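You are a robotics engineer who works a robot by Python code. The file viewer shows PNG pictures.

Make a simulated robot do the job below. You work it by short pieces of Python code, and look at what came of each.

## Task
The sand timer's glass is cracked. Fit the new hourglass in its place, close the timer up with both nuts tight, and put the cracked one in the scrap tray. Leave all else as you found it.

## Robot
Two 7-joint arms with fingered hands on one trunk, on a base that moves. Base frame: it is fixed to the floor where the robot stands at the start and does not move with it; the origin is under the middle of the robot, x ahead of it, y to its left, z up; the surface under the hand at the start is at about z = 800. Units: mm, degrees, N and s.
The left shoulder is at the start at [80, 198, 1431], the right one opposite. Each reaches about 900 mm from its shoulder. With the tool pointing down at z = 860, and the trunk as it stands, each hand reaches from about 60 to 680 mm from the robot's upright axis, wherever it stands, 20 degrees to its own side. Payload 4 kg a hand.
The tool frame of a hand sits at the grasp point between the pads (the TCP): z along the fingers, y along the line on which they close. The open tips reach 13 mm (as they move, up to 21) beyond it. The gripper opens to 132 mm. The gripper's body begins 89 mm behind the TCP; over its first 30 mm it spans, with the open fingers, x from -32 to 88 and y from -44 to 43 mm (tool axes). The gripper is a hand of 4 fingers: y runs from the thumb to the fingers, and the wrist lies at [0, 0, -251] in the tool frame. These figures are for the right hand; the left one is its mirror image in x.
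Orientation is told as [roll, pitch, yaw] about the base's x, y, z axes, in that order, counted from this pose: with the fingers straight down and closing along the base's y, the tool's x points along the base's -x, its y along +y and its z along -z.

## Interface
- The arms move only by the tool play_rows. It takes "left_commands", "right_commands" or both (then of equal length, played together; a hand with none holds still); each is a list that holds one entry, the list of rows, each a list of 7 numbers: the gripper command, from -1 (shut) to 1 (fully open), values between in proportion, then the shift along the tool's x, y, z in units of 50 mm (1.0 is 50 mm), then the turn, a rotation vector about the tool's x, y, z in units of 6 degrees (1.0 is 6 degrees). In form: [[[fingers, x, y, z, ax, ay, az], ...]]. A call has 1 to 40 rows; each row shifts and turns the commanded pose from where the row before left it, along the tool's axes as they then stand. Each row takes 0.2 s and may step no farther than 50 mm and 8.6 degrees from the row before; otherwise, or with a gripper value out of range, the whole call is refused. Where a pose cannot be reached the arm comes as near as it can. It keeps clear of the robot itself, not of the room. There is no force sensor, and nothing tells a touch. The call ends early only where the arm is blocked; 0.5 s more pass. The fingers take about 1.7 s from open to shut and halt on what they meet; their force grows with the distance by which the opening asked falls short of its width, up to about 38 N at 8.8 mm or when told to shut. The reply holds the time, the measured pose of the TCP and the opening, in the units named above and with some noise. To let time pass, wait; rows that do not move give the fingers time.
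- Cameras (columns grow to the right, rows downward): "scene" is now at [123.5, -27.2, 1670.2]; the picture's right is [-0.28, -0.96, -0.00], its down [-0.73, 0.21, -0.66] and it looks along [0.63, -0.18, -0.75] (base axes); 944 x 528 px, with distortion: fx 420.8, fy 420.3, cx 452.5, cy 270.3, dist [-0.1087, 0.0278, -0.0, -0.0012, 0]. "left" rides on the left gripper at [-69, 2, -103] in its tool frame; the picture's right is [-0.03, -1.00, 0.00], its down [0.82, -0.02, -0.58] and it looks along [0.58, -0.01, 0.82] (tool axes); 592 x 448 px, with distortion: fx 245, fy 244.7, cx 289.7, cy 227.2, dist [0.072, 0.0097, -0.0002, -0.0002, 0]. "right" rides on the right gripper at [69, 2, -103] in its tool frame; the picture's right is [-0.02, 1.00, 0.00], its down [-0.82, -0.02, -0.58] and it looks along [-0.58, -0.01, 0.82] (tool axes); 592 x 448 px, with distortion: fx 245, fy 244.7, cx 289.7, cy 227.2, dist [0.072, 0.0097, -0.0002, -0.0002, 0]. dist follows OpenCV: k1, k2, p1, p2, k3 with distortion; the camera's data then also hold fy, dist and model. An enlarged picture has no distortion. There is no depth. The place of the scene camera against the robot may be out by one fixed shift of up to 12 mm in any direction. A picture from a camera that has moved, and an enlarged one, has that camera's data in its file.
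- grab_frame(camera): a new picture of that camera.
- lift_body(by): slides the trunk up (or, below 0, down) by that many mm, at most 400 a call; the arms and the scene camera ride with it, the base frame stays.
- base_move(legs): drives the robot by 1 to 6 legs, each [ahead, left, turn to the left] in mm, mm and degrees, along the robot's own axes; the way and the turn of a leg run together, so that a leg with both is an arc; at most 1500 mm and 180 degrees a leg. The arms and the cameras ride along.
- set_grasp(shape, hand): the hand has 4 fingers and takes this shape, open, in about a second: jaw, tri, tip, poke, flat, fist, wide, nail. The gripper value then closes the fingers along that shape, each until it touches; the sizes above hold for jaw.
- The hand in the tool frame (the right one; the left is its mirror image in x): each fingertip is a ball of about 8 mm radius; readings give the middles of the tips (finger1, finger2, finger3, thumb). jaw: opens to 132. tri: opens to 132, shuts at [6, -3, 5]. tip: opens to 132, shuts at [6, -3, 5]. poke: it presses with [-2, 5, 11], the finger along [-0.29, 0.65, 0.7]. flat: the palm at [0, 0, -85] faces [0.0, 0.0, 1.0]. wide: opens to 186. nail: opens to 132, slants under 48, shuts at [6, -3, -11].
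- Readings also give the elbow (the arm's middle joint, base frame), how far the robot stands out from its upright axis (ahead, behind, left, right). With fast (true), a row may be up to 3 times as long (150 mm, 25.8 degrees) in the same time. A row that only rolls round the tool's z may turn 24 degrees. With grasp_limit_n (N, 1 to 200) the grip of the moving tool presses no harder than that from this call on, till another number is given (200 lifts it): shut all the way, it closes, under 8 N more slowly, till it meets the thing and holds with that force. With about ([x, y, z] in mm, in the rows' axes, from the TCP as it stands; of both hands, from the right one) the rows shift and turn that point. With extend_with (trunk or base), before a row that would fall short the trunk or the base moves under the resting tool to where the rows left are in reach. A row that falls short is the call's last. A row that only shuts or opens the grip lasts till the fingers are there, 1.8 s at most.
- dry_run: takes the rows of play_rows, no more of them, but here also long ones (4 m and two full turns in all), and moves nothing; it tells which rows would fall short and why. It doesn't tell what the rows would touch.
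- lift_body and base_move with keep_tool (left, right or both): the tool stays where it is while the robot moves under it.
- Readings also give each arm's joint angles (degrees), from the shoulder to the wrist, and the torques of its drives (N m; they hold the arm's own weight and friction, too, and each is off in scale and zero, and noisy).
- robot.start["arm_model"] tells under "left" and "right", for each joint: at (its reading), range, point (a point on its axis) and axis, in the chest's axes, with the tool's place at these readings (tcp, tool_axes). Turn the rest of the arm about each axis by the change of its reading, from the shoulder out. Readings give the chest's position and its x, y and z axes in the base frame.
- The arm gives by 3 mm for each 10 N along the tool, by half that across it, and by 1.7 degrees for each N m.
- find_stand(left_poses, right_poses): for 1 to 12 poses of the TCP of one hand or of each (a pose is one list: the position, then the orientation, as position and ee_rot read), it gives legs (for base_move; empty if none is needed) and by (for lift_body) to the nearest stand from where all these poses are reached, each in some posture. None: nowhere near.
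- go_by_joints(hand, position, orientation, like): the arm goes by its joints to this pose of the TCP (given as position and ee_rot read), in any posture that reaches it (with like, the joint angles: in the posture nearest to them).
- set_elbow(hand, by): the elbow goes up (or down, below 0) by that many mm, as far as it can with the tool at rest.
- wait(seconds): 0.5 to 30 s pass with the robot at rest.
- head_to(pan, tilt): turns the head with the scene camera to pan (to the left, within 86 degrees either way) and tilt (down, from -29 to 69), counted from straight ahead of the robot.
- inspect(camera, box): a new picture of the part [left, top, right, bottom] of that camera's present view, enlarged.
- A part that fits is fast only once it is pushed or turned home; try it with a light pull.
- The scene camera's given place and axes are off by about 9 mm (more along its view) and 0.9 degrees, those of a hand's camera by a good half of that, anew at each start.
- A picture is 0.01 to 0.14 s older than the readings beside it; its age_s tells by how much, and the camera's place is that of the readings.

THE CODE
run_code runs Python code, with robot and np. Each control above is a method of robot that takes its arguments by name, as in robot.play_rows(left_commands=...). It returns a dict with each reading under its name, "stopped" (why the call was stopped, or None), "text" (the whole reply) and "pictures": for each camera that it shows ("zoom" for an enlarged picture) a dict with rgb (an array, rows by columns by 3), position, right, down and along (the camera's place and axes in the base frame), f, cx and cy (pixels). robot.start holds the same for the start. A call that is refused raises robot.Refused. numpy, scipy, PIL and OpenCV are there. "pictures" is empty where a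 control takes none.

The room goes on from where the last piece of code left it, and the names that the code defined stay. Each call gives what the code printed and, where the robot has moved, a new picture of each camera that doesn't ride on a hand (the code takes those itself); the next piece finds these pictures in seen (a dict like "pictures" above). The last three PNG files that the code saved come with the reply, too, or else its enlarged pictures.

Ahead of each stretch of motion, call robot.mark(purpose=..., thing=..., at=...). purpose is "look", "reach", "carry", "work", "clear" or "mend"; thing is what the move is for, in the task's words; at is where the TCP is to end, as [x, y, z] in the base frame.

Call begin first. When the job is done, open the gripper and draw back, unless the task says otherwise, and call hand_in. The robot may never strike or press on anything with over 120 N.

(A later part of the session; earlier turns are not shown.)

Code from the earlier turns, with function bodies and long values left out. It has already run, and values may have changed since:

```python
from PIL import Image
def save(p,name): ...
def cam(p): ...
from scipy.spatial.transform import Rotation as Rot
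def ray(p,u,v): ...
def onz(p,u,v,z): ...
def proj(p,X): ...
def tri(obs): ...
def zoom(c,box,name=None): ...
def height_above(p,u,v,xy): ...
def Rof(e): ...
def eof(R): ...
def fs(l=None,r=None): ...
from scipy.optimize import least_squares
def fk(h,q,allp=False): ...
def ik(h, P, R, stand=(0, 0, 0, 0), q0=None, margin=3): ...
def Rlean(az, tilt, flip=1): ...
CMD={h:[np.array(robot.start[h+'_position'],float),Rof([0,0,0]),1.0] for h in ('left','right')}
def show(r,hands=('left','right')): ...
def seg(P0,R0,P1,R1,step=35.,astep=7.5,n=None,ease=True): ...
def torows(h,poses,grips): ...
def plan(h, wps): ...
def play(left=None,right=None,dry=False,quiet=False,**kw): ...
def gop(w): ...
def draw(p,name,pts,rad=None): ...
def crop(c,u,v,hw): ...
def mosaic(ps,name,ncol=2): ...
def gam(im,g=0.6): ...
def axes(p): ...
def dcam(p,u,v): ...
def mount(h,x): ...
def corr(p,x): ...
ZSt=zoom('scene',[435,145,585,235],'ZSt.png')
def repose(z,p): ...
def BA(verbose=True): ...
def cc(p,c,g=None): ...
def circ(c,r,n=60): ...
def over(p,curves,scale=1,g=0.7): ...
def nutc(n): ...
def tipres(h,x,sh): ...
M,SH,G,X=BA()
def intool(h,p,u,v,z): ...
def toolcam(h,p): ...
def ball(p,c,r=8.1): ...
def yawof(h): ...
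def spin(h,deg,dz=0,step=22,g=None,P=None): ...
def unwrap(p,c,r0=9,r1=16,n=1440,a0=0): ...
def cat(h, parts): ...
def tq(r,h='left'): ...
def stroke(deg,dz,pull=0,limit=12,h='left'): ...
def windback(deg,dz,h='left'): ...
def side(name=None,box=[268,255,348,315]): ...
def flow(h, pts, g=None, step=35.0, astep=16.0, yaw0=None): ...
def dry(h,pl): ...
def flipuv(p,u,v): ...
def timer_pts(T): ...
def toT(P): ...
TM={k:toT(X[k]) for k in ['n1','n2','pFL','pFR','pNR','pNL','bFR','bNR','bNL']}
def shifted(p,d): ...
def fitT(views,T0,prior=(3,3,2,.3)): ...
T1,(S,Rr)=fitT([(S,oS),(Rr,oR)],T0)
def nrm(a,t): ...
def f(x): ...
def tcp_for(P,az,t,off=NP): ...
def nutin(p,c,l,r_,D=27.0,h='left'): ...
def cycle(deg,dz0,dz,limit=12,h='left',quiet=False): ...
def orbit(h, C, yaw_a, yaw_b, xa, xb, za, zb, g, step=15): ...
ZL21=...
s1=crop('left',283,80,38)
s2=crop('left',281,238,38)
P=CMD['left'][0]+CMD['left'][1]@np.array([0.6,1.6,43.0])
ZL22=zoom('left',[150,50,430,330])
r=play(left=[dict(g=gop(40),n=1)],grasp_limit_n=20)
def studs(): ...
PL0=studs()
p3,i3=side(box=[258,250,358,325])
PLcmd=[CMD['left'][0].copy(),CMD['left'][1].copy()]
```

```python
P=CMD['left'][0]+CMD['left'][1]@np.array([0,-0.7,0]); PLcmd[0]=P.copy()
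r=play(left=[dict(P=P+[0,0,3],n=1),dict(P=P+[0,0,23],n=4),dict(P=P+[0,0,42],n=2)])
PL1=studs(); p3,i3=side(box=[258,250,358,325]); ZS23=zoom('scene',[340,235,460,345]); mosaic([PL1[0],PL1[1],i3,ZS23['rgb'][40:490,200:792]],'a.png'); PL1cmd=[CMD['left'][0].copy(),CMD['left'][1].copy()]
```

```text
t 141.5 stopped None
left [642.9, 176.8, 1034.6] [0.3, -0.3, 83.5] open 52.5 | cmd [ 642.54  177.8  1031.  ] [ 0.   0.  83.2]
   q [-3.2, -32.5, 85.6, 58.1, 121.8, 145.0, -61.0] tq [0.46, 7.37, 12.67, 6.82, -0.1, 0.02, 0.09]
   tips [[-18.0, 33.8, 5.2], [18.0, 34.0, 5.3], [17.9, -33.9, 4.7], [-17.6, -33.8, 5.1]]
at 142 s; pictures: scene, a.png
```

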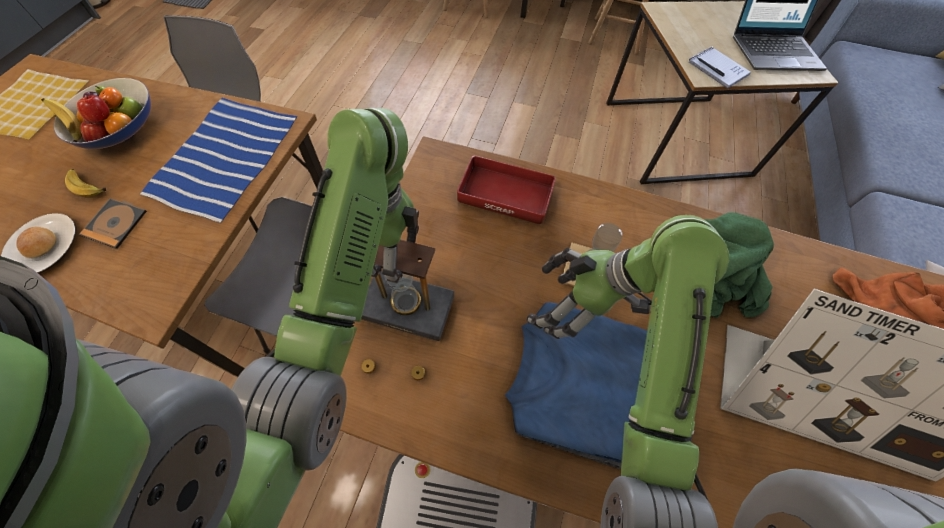

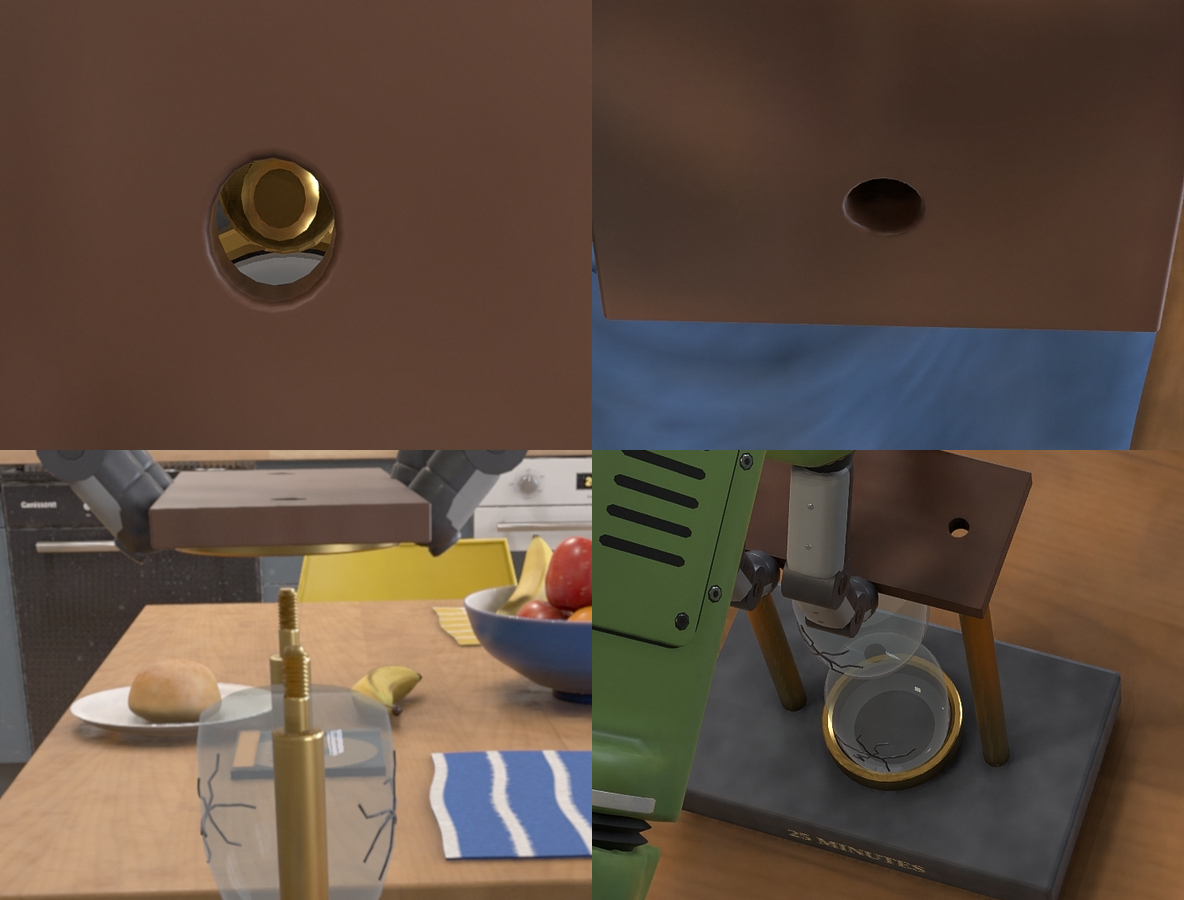

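```python
pl=flow('left',[(715,350,1036,83.2)],yaw0=83.2,step=32)
if dry('left',pl):
    r=play(left=pl); print(r['chest position'],r['right_position'])
    ZS24=zoom('scene',[340,235,470,345],'a.png'); ZR24=zoom('right',[210,140,400,310]); Image.fromarray(gam(ZR24['rgb'][::-1,::-1],0.8)).save('b.png')
    ZR25=zoom('right',[268,230,348,290]); Image.fromarray(gam(ZR25['rgb'][::-1,::-1],0.8)).save('c.png')
```

```text
7 every row is in reach
t 143.5 stopped None
left [713.0, 349.6, 1040.7] [0.3, -0.3, 83.5] open 52.5 | cmd [ 715.  350. 1036.] [ 0.   0.  83.2]
   q [19.3, -4.6, 73.9, 38.2, 127.6, 137.4, -77.8] tq [-0.35, 11.11, 12.98, 7.06, -0.03, -0.14, 0.19]
   tips [[-18.0, 33.8, 5.2], [18.0, 34.0, 5.3], [17.9, -33.9, 4.7], [-17.6, -33.8, 5.1]]
[201.8, 0.2, 1428.6] [617.4, -89.9, 1009.6]
at 144 s; pictures: scene, a.png, b.png, c.png
```

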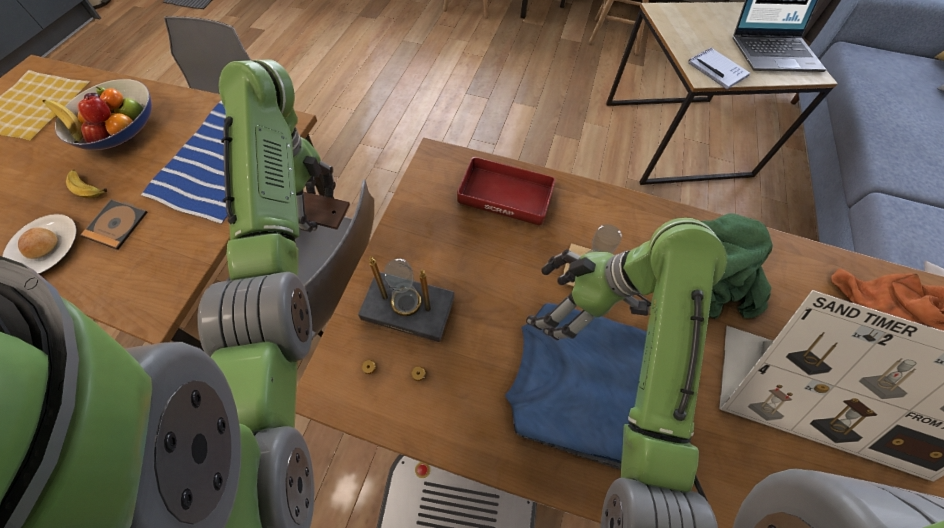

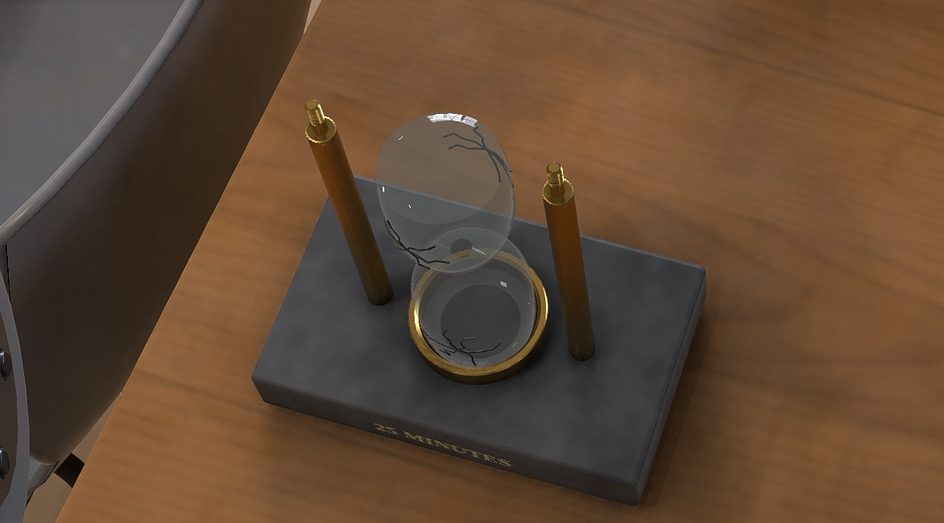

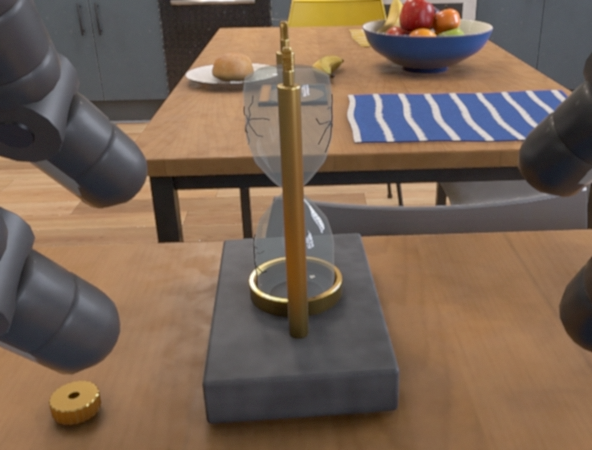

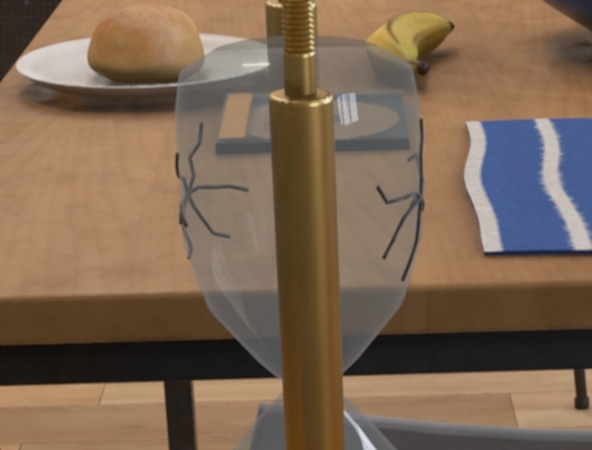

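```python
TM['t1']=np.array([0,47.9,1001.7]); TM['t2']=np.array([0,-47.9,1001.7])
TM['bFL']=np.array([54,89.5,829.75]); TM['bFR']=np.array([54,-89.5,829.75]); TM['bNR']=np.array([-54,-89.5,829.75]); TM['bNL']=np.array([-54,89.5,829.75])
S=cc(ZS24,'scene'); Rr=cc(ZR24,'right')
oS={'t1':(312,104),'t2':(554,168),'bFR':(706,268),'bNR':(637,487),'bNL':(251,377)}
oR={k:flipuv(ZR24,*uv) for k,uv in {'t1':(284,23),'t2':(288,48),'bNR':(205,381),'bFR':(398,371),'bNL':(224,241),'bFL':(360,234)}.items()}
T2,(S,Rr)=fitT([(S,oS),(Rr,oR)],T1)
Rz=shifted(cc(ZR25,'right'),Rr['position']-cc(ZR24,'right')['position'])
def onplane(p,u,v,C):
    o,d=ray(p,u,v); n=np.r_[np.array(C[:2])-o[:2],0]; n/=np.linalg.norm(n); Q=o+d*np.dot(np.r_[C[:2],0]-o,n)/np.dot(d,n)
    return np.round([np.dot(Q-np.r_[C[:2],0],[n[1],-n[0],0]),Q[2]],1)
for uv in [(186,66),(176,90),(175,150),(182,225),(207,305),(250,355),(283,380),(343,378),(375,345),(403,297),(420,215),(421,140),(419,85),(409,60),(298,52)]:
    print(uv,onplane(Rz,*flipuv(ZR25,*uv),T2))
print('ring',[onplane(Rr,*flipuv(ZR24,*uv),T2) for uv in [(249,281),(343,278),(255,280),(337,278)]])
def glass(C,z0,H=150,R=25.5): return [circ([C[0],C[1],z0+H],R-2,30),circ([C[0],C[1],z0+H-30],R,30),circ([C[0],C[1],z0+2],R,30),circ([C[0],C[1],z0+10],31,40)]
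Image.fromarray(over(S,glass(T2,829.8))).save('a.png')
```

```text
T [642.65 178.88  -6.52   0.07] shifts [-0.22  1.48  0.25  0.26 -1.55 -0.33] rms 0.6766365266622184
(186, 66) [-23.6 979.4]
(176, 90) [-26.  974.4]
(175, 150) [-27.1 961.6]
(182, 225) [-26.7 945. ]
(207, 305) [-22.5 926.5]
(250, 355) [-13.7 914.3]
(283, 380) [ -6.6 908. ]
(343, 378) [  7.  907.9]
(375, 345) [ 14.4 915.6]
(403, 297) [ 20.9 926.7]
(420, 215) [ 25.  945.5]
(421, 140) [ 25.4 962.1]
(419, 85) [ 25.2 974. ]
(409, 60) [ 23.2 979.3]
(298, 52) [ -0.1 981.6]
ring [array([-31.5, 841.5]), array([ 31.6, 840.3]), array([-27.4, 842. ]), array([ 27.5, 840.6])]
at 144 s; pictures: a.png
```

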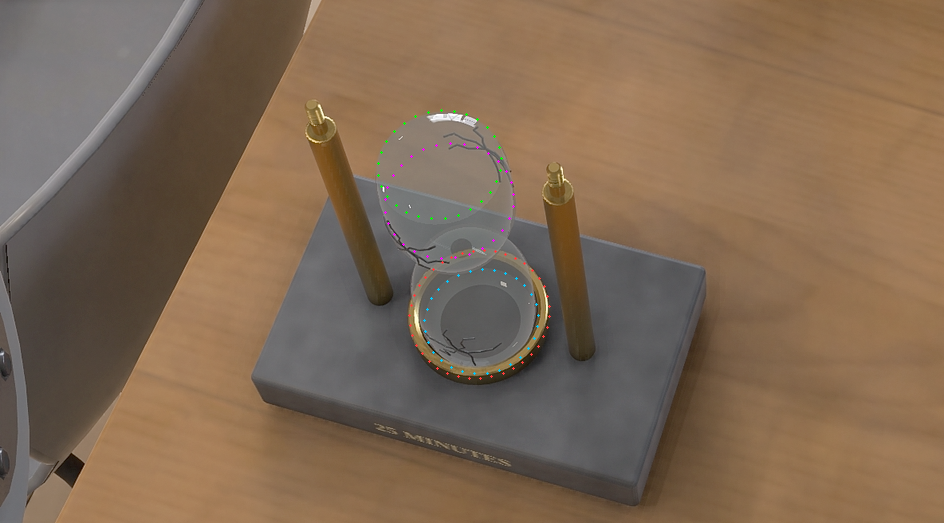

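```python
OFFR=CMD['right'][0]+CMD['right'][1]@mount('right',M['right'])[0]-Rr['position']; print('cmd - frame',OFFR)
Gc=np.array([T2[0],T2[1],959.]); TIP=np.array([0,0,5.])
tg=tcp_for(Gc+OFFR,83.5,35,TIP); print(tg)
pre=np.array(tg[:3])-Rlean(83.5,35)@np.array([0,0,62.])
pl=flow('right',[(630,40,1025,83,34),list(pre)+[83.5,35]],yaw0=80,step=35,astep=8)
# test the later carry as well
tr=(X['trFL']+X['trNR'])/2; print('tray centre',tr)
for xy in ((985,5),(970,-15),(965,-30)):
    q,e=ik('right',tcp_for((xy[0],xy[1],935),15,35,TIP)[:3],Rlean(15,35),(202,0,0,-10),q0=[-13,40,10,30,17,-58,-76]); print(xy,q,e)
robot.mark(purpose='reach',thing='cracked hourglass',at=[float(x) for x in tg[:3]])
if dry('right',pl):
    r=play(right=pl)
    R26=robot.grab_frame(camera='right')['pictures']['right']; ZR26=zoom('right',[200,130,400,290]); mosaic([R26['rgb'][::-1,::-1],gam(ZR26['rgb'][::-1,::-1],0.8)],'a.png')
```

```text
cmd - frame [-0.65  2.22  0.13]
[np.float64(641.6702067474741), np.float64(178.25064064804315), np.float64(963.2288609322583), 83.5, 35]
tray centre [987.72   4.64 837.35]
(985, 5) [-16.21  64.74 -12.08  18.82   9.88 -42.41 -77.11] 1.0190282267481692
(970, -15) [-14.7   43.12   9.1   29.58  14.8  -54.71 -75.91] 3.949280309667176e-05
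(965, -30) [-13.34  38.71  12.29  33.04  16.63 -57.42 -76.87] 2.5026385843554475e-05
8 every row is in reach
t 146.3 stopped None
right [638.4, 142.6, 1017.1] [0.0, -34.8, 82.9] open 79.0 | cmd [ 637.64  142.92 1014.02] [  0.  -35.   83.5]
   q [-30.3, -13.2, 51.3, 71.6, 60.6, -105.6, -105.4] tq [-0.42, 9.02, 11.89, 6.72, 0.46, 0.35, -0.02]
   tips [[18.2, 47.9, 5.2], [-18.1, 48.6, 5.4], [-18.2, -48.0, 4.6], [18.2, -48.4, 4.4]]
at 146 s; pictures: scene, a.png
```

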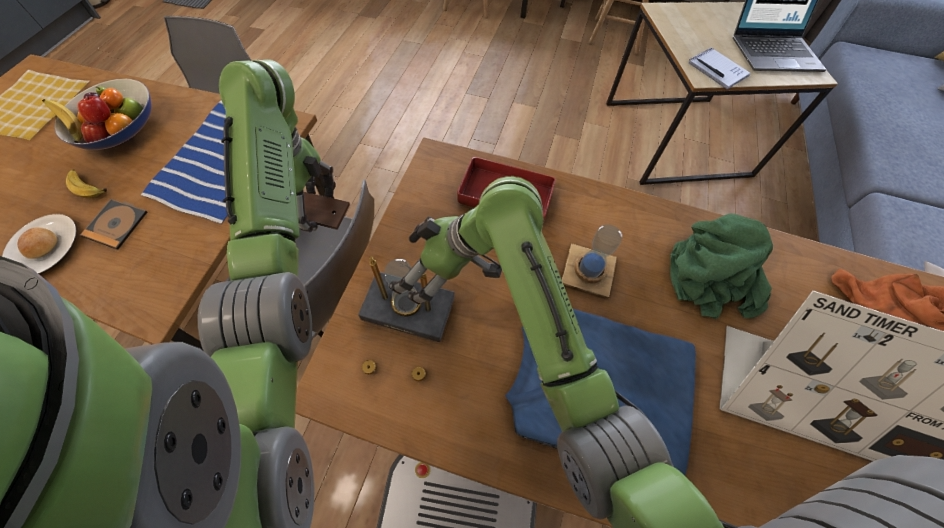

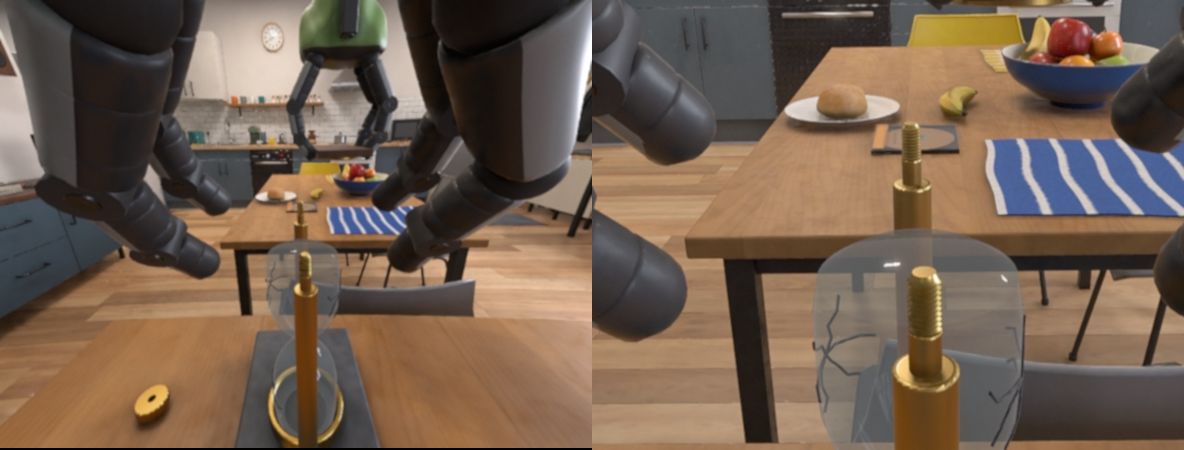

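```python
def cmdcam(h,p):
    t,R=mount(h,M[h]); q=dict(p); Rc=CMD[h][1]; q['position']=CMD[h][0]+Rc@t; q['right'],q['down'],q['along']=(Rc@R).T; return q
def handfix(h,obs,Rmeas=None):
    # obs: (picture, world point, u, v); solves true tool pose - commanded
    t,Rm=mount(h,M[h]); P0,R0,_=CMD[h]; R1=R0 if Rmeas is None else Rmeas
    def f(x):
        R=Rot.from_rotvec(np.radians(x[3:])).as_matrix()@R1; out=list(x[3:]/0.25)+list(x[:3]/5)
        for p,Q,u,v in obs:
            q=dict(p); q['position']=P0+x[:3]+R@t; q['right'],q['down'],q['along']=(R@Rm).T
            out+=list((proj(q,Q)-[u,v])/1.5)
        return out
    s=least_squares(f,np.zeros(6)); sd=np.sqrt(np.diag(np.linalg.inv(s.jac.T@s.jac))); print('true-cmd',s.x,'sd',sd[:3],'res',np.round(s.fun[6:]*1.5,1)); return s.x
w=timer_pts(T2)
obs=[(ZR26,w(TM['t1']),*flipuv(ZR26,319,126)),(ZR26,w(TM['t2']),*flipuv(ZR26,332,271)),(R26,w(TM['bNL']),*flipuv(R26,256,331)),(R26,w(TM['bFL']),*flipuv(R26,345,329)),(R26,np.array([499.7,226.7,813.8]),*flipuv(R26,152,398))]
e=handfix('right',obs,Rof(r['right_ee_rot']))
```

```text
true-cmd [-0.07 -2.18  1.51  0.63 -0.    0.16] sd [0.3  1.18 0.6 ] res [ 1.2  1.4 -0.7 -1.4 -0.9  1.1 -0.1  2.6  1.2  0.9]
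at 146 s; pictures: none, as the robot has not moved
```

```python
tg=np.array(tcp_for(Gc+[-0.8,0,0]-e[:3],83.5,35,TIP)[:3])
r=play(right=[dict(P=tg-Rlean(83.5,35)@np.array([0,0,14.]),n=2,g=gop(74)),dict(P=tg,n=2)],quiet=True)
a=zoom('right',[190,140,410,306]); ZS27=zoom('scene',[350,235,470,325])
mosaic([gam(a['rgb'][::-1,::-1],0.8),ZS27['rgb'][40:490,150:742]],'a.png'); show(r,['right'])
```

```text
t 147.6 stopped None
right [642.3, 179.7, 962.6] [0.1, -34.8, 82.9] open 73.2 | cmd [641.59 178.21 961.59] [  0.  -35.   83.5]
   q [-34.3, -6.4, 42.4, 65.1, 54.0, -93.0, -111.4] tq [-0.14, 10.19, 11.75, 7.18, 0.35, 0.46, -0.07]
   tips [[18.1, 43.9, 5.1], [-17.5, 44.7, 6.4], [-18.1, -44.3, 5.1], [17.5, -44.7, 5.0]]
at 148 s; pictures: scene, a.png
```

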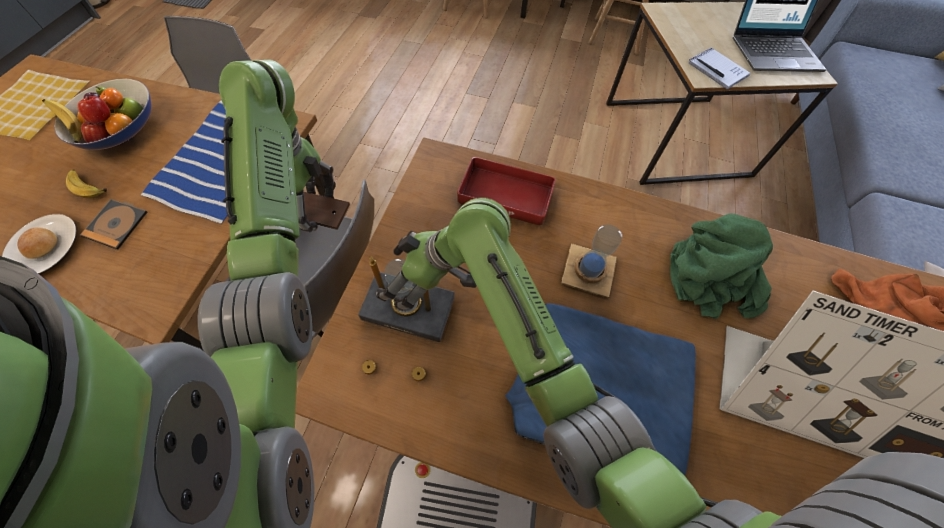

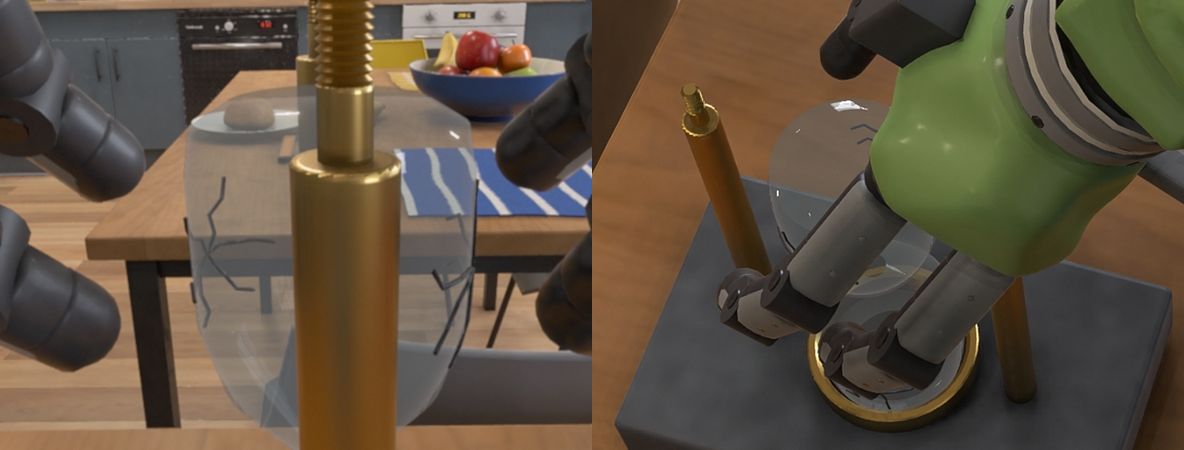

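```python
r=play(right=[dict(P=CMD['right'][0]+[1.0,-0.1,0],g=gop(60),n=1),dict(g=-1,n=1)],grasp_limit_n=8)
a=zoom('right',[190,140,410,306]); ZS27=zoom('scene',[350,235,470,325]); GRc=[CMD['right'][0].copy(),CMD['right'][1].copy()]
mosaic([gam(a['rgb'][::-1,::-1],0.8),ZS27['rgb'][40:490,150:742]],'a.png')
```

```text
t 149.3 stopped None
right [644.3, 178.9, 961.3] [0.0, -34.8, 82.9] open 41.0 | cmd [642.59 178.11 961.59] [  0.  -35.   83.5]
   q [-34.1, -6.0, 42.1, 64.8, 54.0, -92.9, -111.8] tq [0.12, 10.08, 11.32, 6.47, 0.36, 0.37, -0.07]
   tips [[18.5, 31.8, 6.2], [-18.0, 26.4, 5.5], [-17.9, -24.5, 5.9], [18.3, -31.3, 5.5]]
at 149 s; pictures: scene, a.png
```

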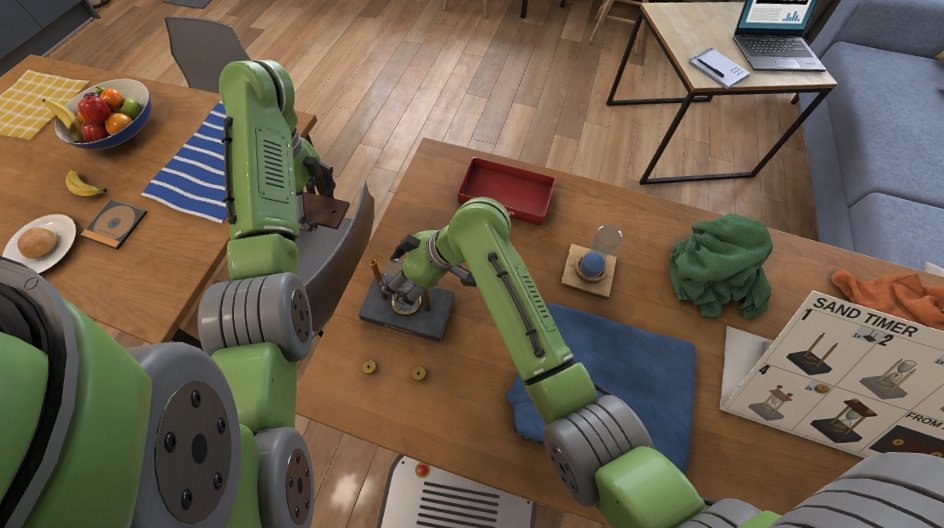

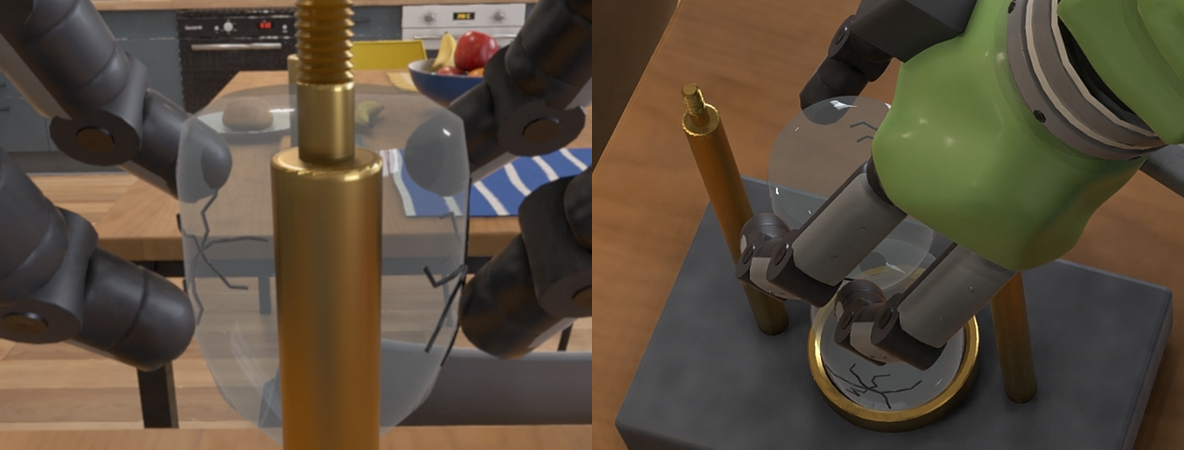

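```python
robot.mark(purpose='carry',thing='cracked hourglass',at=[970,-15,938])
P=CMD['right'][0].copy()
r=play(right=[dict(P=P+[0,0,16],n=3),dict(P=P+[0,0,68],n=3)])
R28=robot.grab_frame(camera='right')['pictures']['right']; ZS28=zoom('scene',[350,215,490,335])
mosaic([gam(R28['rgb'][::-1,::-1],0.8),ZS28['rgb'][40:490,150:742]],'a.png')
```

```text
t 151.1 stopped None
right [646.2, 178.7, 1029.7] [0.0, -34.8, 82.9] open 39.4 | cmd [ 642.59  178.11 1029.59] [  0.  -35.   83.5]
   q [-33.8, -7.8, 51.0, 67.5, 58.8, -104.8, -102.4] tq [0.25, 10.26, 12.26, 7.27, 0.54, 0.56, -0.11]
   tips [[18.0, 29.1, 5.2], [-17.8, 24.3, 5.7], [-17.9, -22.1, 5.1], [18.7, -29.1, 4.1]]
at 151 s; pictures: scene, a.png
```

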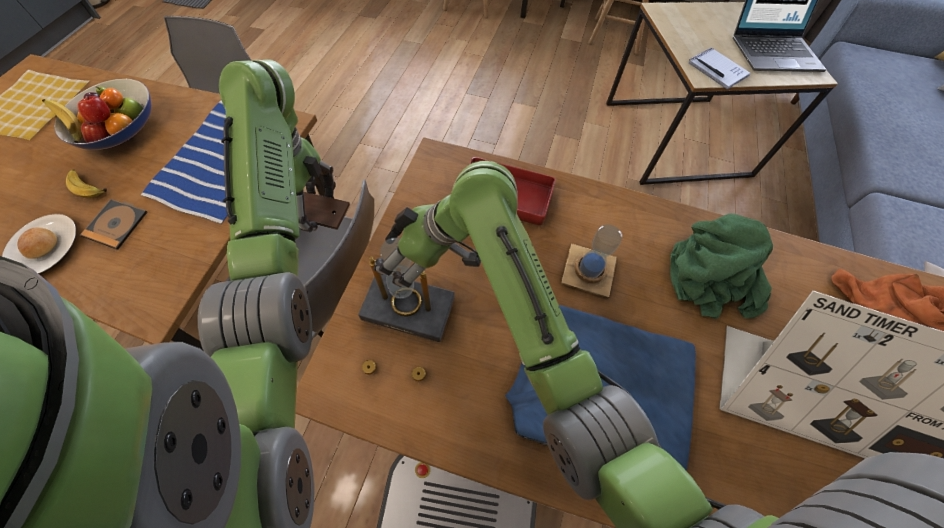

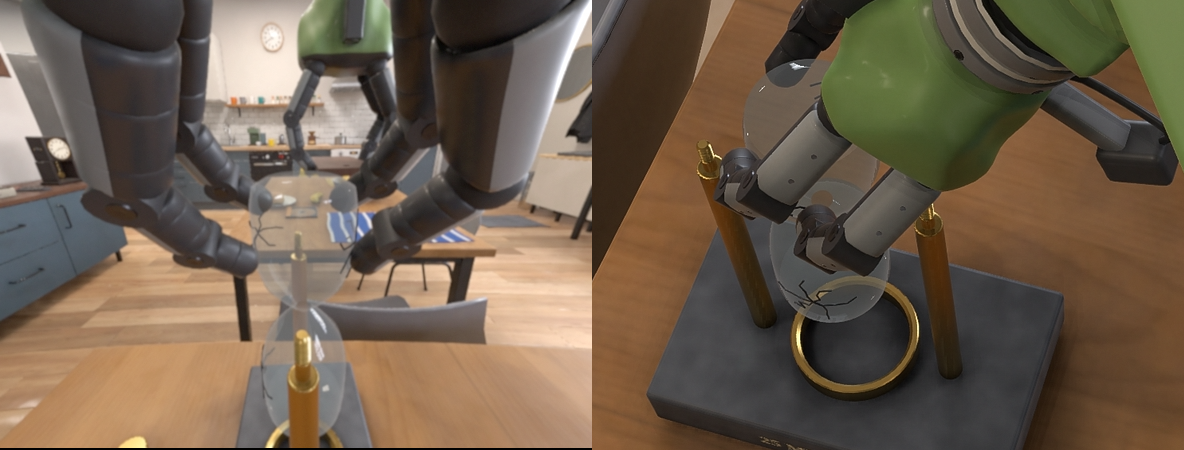

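```python
PROF=[(0,0),(23,0),(26,4),(26,20),(25.7,35),(21.7,53.5),(14,65),(4.5,75),(14,85),(21.7,96.5),(25.7,115),(26,130),(26,146),(23,150),(0,150)]
def gl_curves(B,ax,levels=(1,2,4,7,10,12,13),n=28):
    ax=np.array(ax,float)/np.linalg.norm(ax); a=np.cross(ax,[0,1,0.01]); a/=np.linalg.norm(a); b=np.cross(ax,a)
    return [np.array([np.array(B)+ax*PROF[i][1]+PROF[i][0]*(np.cos(t)*a+np.sin(t)*b) for t in np.linspace(0,2*np.pi,n)]) for i in levels]
S=cc(ZS28,'scene'); 
oS={'t1':(704-592+150,144+40),'t2':(925-592+150,206+40),'bFR':(1063-592+150,294+40),'bNL':(647-592+150,395+40)}
_,(S,)=fitT([(S,oS)],T2,prior=(.1,.1,.1,.1))
ZR28=zoom('right',[190,0,410,290])
e=handfix('right',[(R28,w(TM['t1']),*flipuv(R28,297,233)),(R28,w(TM['t2']),*flipuv(R28,302,334)),(R28,w(TM['bNL']),*flipuv(R28,250,367)),(R28,w(TM['bFL']),*flipuv(R28,352,364))],Rof(r['right_ee_rot']))
def fixedcam(h,p,e,Rmeas):
    t,Rm=mount(h,M[h]); R=Rot.from_rotvec(np.radians(e[3:])).as_matrix()@Rmeas; q=dict(p); q['position']=CMD[h][0]+e[:3]+R@t; q['right'],q['down'],q['along']=(R@Rm).T; return q
Rq=fixedcam('right',R28,e,Rof(r['right_ee_rot'])); Rz=fixedcam('right',ZR28,e,Rof(r['right_ee_rot']))
print('neck',tri([(S,378,240),(Rq,*flipuv(R28,300,305))]))
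cur=gl_curves([T2[0],T2[1],829.8+68],[0,0,1])
Image.fromarray(over(S,cur)).save('a.png'); Image.fromarray(over(Rz,cur)[::-1,::-1]).save('b.png')
```

```text
T [642.65 178.87  -6.54   0.06] shifts [0.01 1.31 0.98] rms 0.784772611020357
true-cmd [ 1.91 -0.55 -1.66  0.54  0.06  0.14] sd [0.53 1.71 1.59] res [-0.4  1.3 -0.6 -1.8 -0.3  1.   2.5  2.5]
neck (array([643.26, 179.1 , 976.72]), [0.75, 0.75])
at 151 s; pictures: a.png, b.png
```

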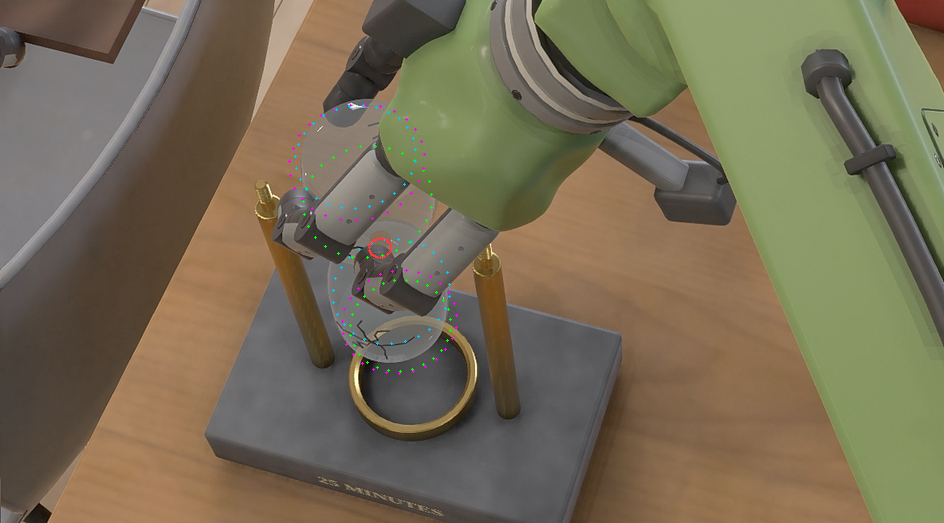

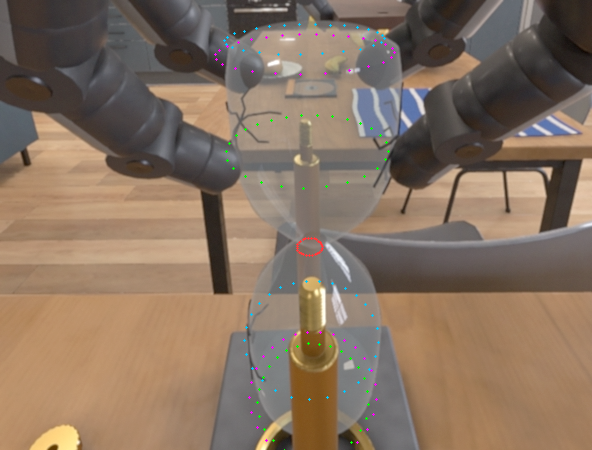

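```python
P=CMD['right'][0]
pts=[(P[0]+60,P[1]-7,P[2]+1,83.5,35),tcp_for((800,135,1020),62,35,TIP),tcp_for((930,20,1000),28,34,TIP),tcp_for((973,-15,975),15,33,TIP),tcp_for((973,-15,945),15,33,TIP)]
pl=flow('right',pts,yaw0=83.5,step=32,astep=6.5)
if dry('right',pl):
    r=play(right=pl); print(r['chest position'],r['left_position'],r['left_fingertips'])
    R29=robot.grab_frame(camera='right')['pictures']['right']; ZR29=zoom('right',[150,0,450,290]); ZS29=zoom('scene',[435,120,585,235],'a.png')
    Image.fromarray(gam(ZR29['rgb'][::-1,::-1],0.8)).save('b.png')
```

```text
15 every row is in reach
t 155.3 stopped None
right [970.7, -14.9, 950.4] [0.1, -33.0, 14.9] open 38.6 | cmd [970.37 -15.7  949.19] [  0. -33.  15.]
   q [-14.9, 45.2, 11.1, 24.9, 15.1, -56.1, -75.3] tq [0.13, 20.25, 12.77, 6.77, 0.01, 0.56, -0.03]
   tips [[18.0, 29.1, 5.2], [-17.8, 24.3, 5.7], [-17.9, -22.1, 5.1], [18.7, -29.1, 4.1]]
[204.3, 0.8, 1428.5] [714.9, 350.2, 1039.8] [[-18.0, 33.8, 5.2], [18.0, 34.0, 5.3], [17.9, -33.9, 4.7], [-17.6, -33.8, 5.1]]
at 155 s; pictures: scene, a.png, b.png
```

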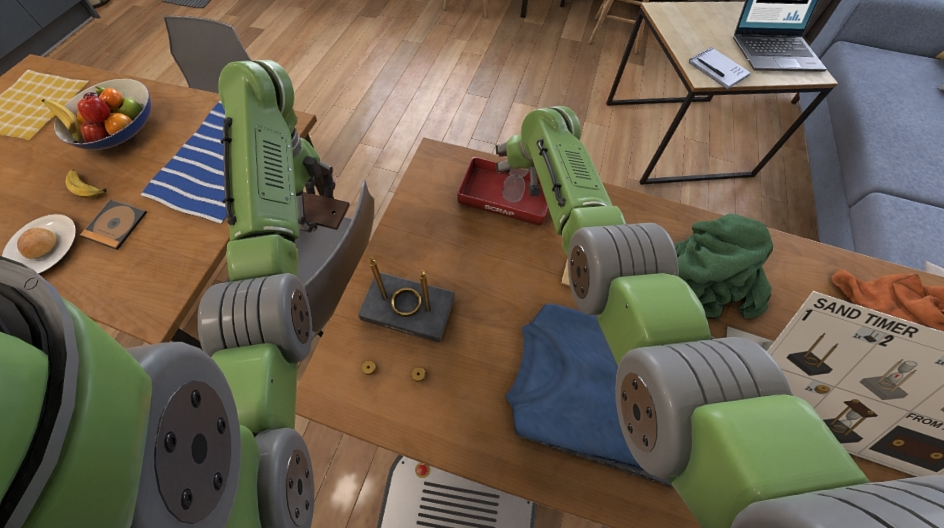

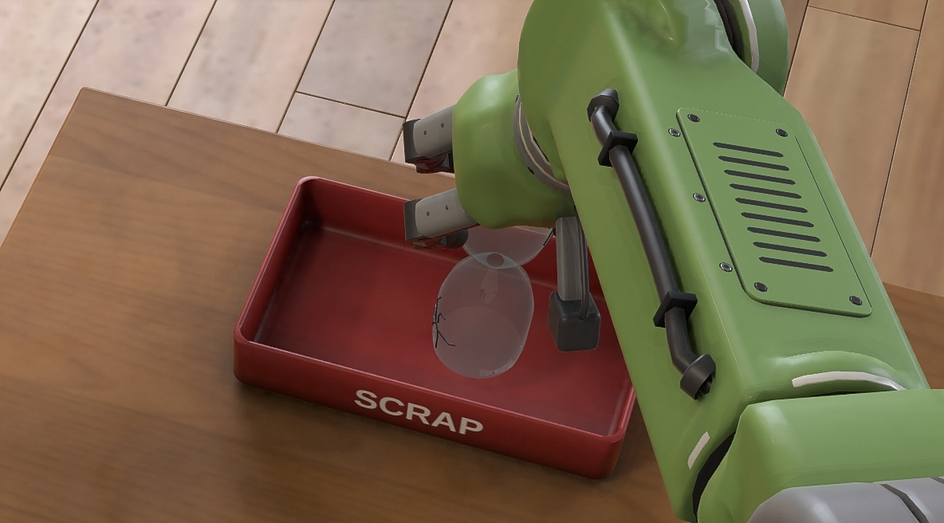

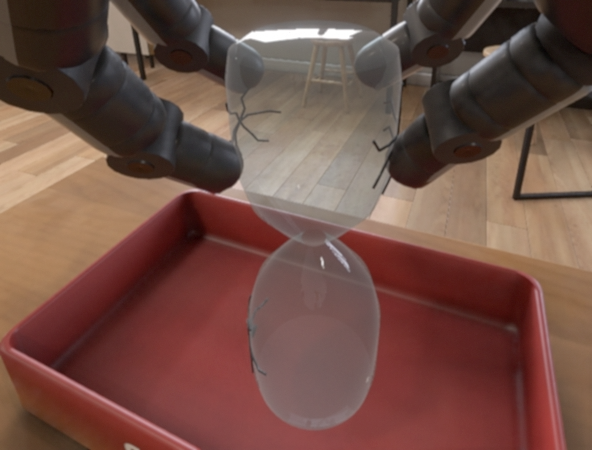

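```python
ph=np.array([p[1] for p in PROF[1:-1]]); pr=np.array([p[0] for p in PROF[1:-1]])
def silres(p,uv,B,ax):
    o,d=ray(p,*uv); t0=np.dot(B+75*ax-o,d); t=t0+np.linspace(-110,110,441); Q=o+t[:,None]*d-B; h=Q@ax; rad=np.linalg.norm(Q-h[:,None]*ax,axis=1)
    a=rad-np.interp(h,ph,pr); b=np.maximum(-h,h-150)
    return np.min(np.where((a>0)&(b>0),np.hypot(a,b),np.maximum(a,b)))
def fitglass(views,B0,necks=()):
    def f(x):
        ax=np.array([x[3]/100,x[4]/100,1]); ax/=np.linalg.norm(ax); out=[]
        for p,pts in views: out+=[silres(p,uv,x[:3],ax)/0.6 for uv in pts]
        for p,uv in necks:
            o,d=ray(p,*uv); out+=list(np.cross(d,x[:3]+75*ax-o)/0.7)
        return out
    s=least_squares(f,np.r_[B0,0,0],diff_step=1e-4,x_scale=1,jac='3-point'); ax=np.array([s.x[3]/100,s.x[4]/100,1]); ax/=np.linalg.norm(ax)
    print('bottom',s.x[:3],'tilt deg (top toward x,y)',np.degrees(ax[:2]),'rms',np.std(s.fun)); return s.x[:3],ax
def fitglass(views,B0,necks=()):
    B0=np.array(B0,float)
    def f(x):
        x=x-10; ax=np.array([x[3]/100,x[4]/100,1]); ax/=np.linalg.norm(ax); out=[]; B=B0+x[:3]
        for p,pts in views: out+=[silres(p,uv,B,ax)/0.6 for uv in pts]
        for p,uv in necks:
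            o,d=ray(p,*uv); out+=list(np.cross(d,B+75*ax-o)/0.7)
        return out
    s=least_squares(f,np.full(5,10.),diff_step=1e-2,jac='3-point'); x=s.x-10; ax=np.array([x[3]/100,x[4]/100,1]); ax/=np.linalg.norm(ax)
    print('bottom',B0+x[:3],'tilt deg (top toward x,y)',np.degrees(ax[:2]),'rms',np.std(s.fun)); return B0+x[:3],ax
Rz=cc(ZR29,'right'); S=shifted(cc(ZS29,'scene'),np.array([0,1.3,0.5]))
sr=[flipuv(ZR29,*uv) for uv in [(238,42),(227,58),(226,90),(240,185),(270,225),(345,230),(380,195),(400,100),(399,55),(388,40),(310,23),(285,245),(262,268),(250,305),(251,350),(260,395),(280,420),(310,430),(340,424),(365,400),(376,355),(380,310),(370,272),(345,245)]]
ss=[(465,258),(445,278),(436,305),(434,340),(445,365),(470,378),(497,375),(518,358),(530,325),(533,297),(524,270)]
B,ax=fitglass([(Rz,sr)],[973,-15,820],[(Rz,flipuv(ZR29,313,237))])
B,ax=fitglass([(Rz,sr),(S,ss)],[973,-15,820],[(Rz,flipuv(ZR29,313,237)),(S,(495,260))])
for n,a_,b_ in (('floorFL',(197,235),(312,226)),('rimFL',(190,191),(305,177)),('rimNL',(3,345),(235,335))): print(n,tri([(Rz,*flipuv(ZR29,*a_)),(S,*b_)]))
print('floor FR',tri([(Rz,*flipuv(ZR29,522,331)),(cc(ZSt,'scene','s2'),696,256)]),'rimFR',tri([(Rz,*flipuv(ZR29,535,275)),(cc(ZSt,'scene','s2'),719,203)]))
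print(Rz['position'],cmdcam('right',ZR29)['position'])
```

```text
bottom [976.62 -11.37 820.32] tilt deg (top toward x,y) [-2.16 -0.98] rms 1.2028019157966712
bottom [976.83 -10.88 820.11] tilt deg (top toward x,y) [-2.27 -1.2 ] rms 1.3011939449247418
floorFL (array([1061.34,   94.46,  804.09]), [0.55, 0.55])
rimFL (array([1070.56,  101.  ,  834.12]), [0.55, 0.55])
rimNL (array([946.46, 121.18, 836.31]), [0.87, 0.87])
floor FR (array([1009.78, -102.97,  827.53]), [0.37, 0.37]) rimFR (array([1020.22, -107.22,  851.64]), [0.73, 0.73])
[858.51 -40.71 997.22] [860.07 -42.38 995.02]
at 155 s; pictures: none, as the robot has not moved
```

```python
Rn=Rlean(15,31); Pt=CMD['right'][0]+CMD['right'][1]@TIP
P1=Pt-Rn@TIP+[2,0,0]
r=play(right=[dict(P=P1-[0,0,11],R=Rn,n=2),dict(P=P1-[0,0,17.5],n=3)])
ZR30=zoom('right',[150,0,450,290]); ZS30=zoom('scene',[470,160,560,215],'a.png')
mosaic([gam(ZR29['rgb'][::-1,::-1],0.8),gam(ZR30['rgb'][::-1,::-1],0.8)],'b.png')
```

```text
t 157.0 stopped None
right [972.7, -16.1, 934.6] [0.1, -31.0, 14.8] open 39.5 | cmd [972.51 -15.67 931.79] [  0. -31.  15.]
   q [-14.7, 57.5, -0.2, 15.4, 13.1, -48.3, -77.9] tq [-0.14, 20.24, 12.92, 6.43, -0.05, 0.4, -0.04]
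   tips [[18.0, 29.1, 5.2], [-17.8, 24.3, 5.7], [-17.9, -22.1, 5.1], [17.3, -29.0, 5.3]]
at 157 s; pictures: scene, a.png, b.png
```

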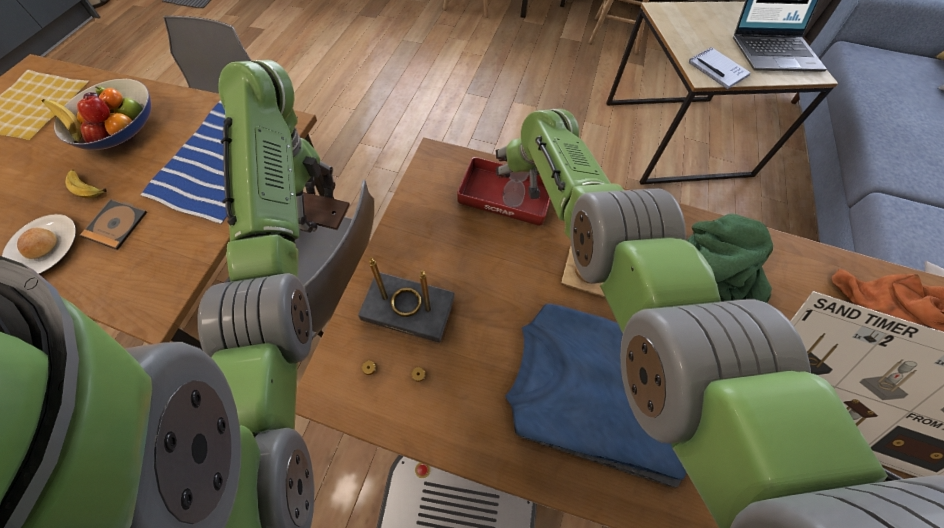

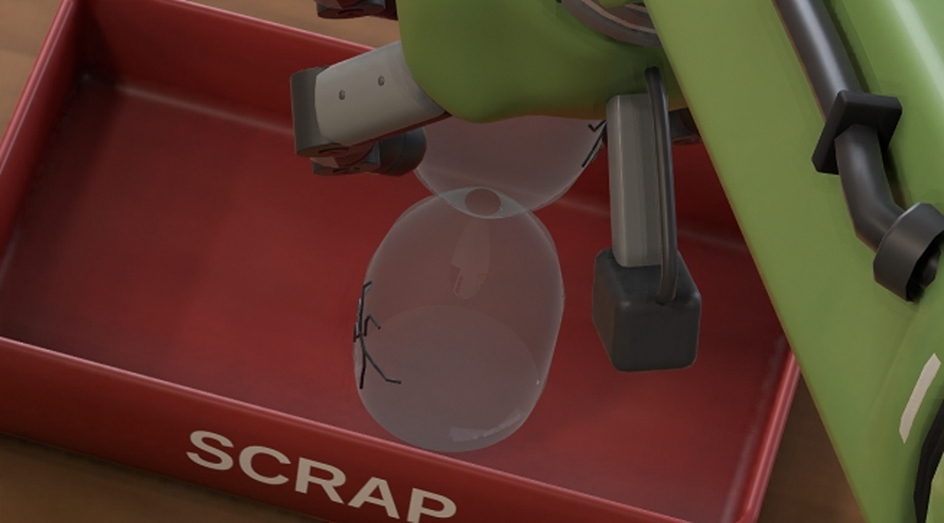

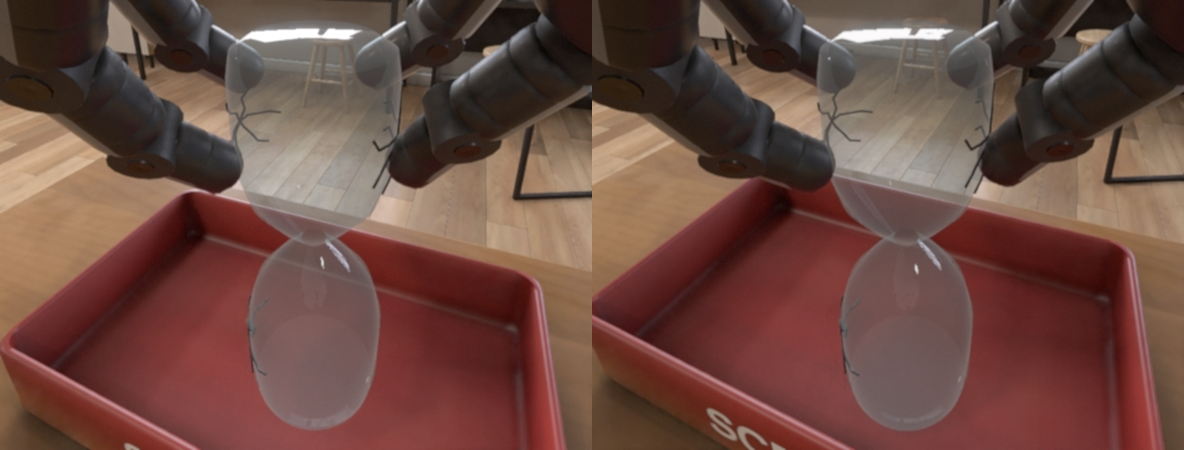

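```python
r=play(right=[dict(P=CMD['right'][0]-[0,0,3],n=2)])
ZR31=zoom('right',[150,0,450,290]); ZS31=zoom('scene',[470,160,560,215],'a.png')
mosaic([gam(ZR30['rgb'][::-1,::-1],0.8),gam(ZR31['rgb'][::-1,::-1],0.8)],'b.png')
```

```text
t 158.0 stopped None
right [972.8, -16.0, 931.6] [0.1, -31.0, 14.8] open 39.5 | cmd [972.51 -15.67 928.79] [  0. -31.  15.]
   q [-14.7, 58.7, -3.0, 17.1, 13.1, -48.3, -77.9] tq [0.0, 20.57, 12.14, 6.2, -0.05, 0.3, -0.04]
   tips [[18.0, 29.1, 5.2], [-17.8, 24.3, 5.7], [-17.9, -22.1, 5.1], [17.3, -29.0, 5.3]]
at 158 s; pictures: scene, a.png, b.png
```

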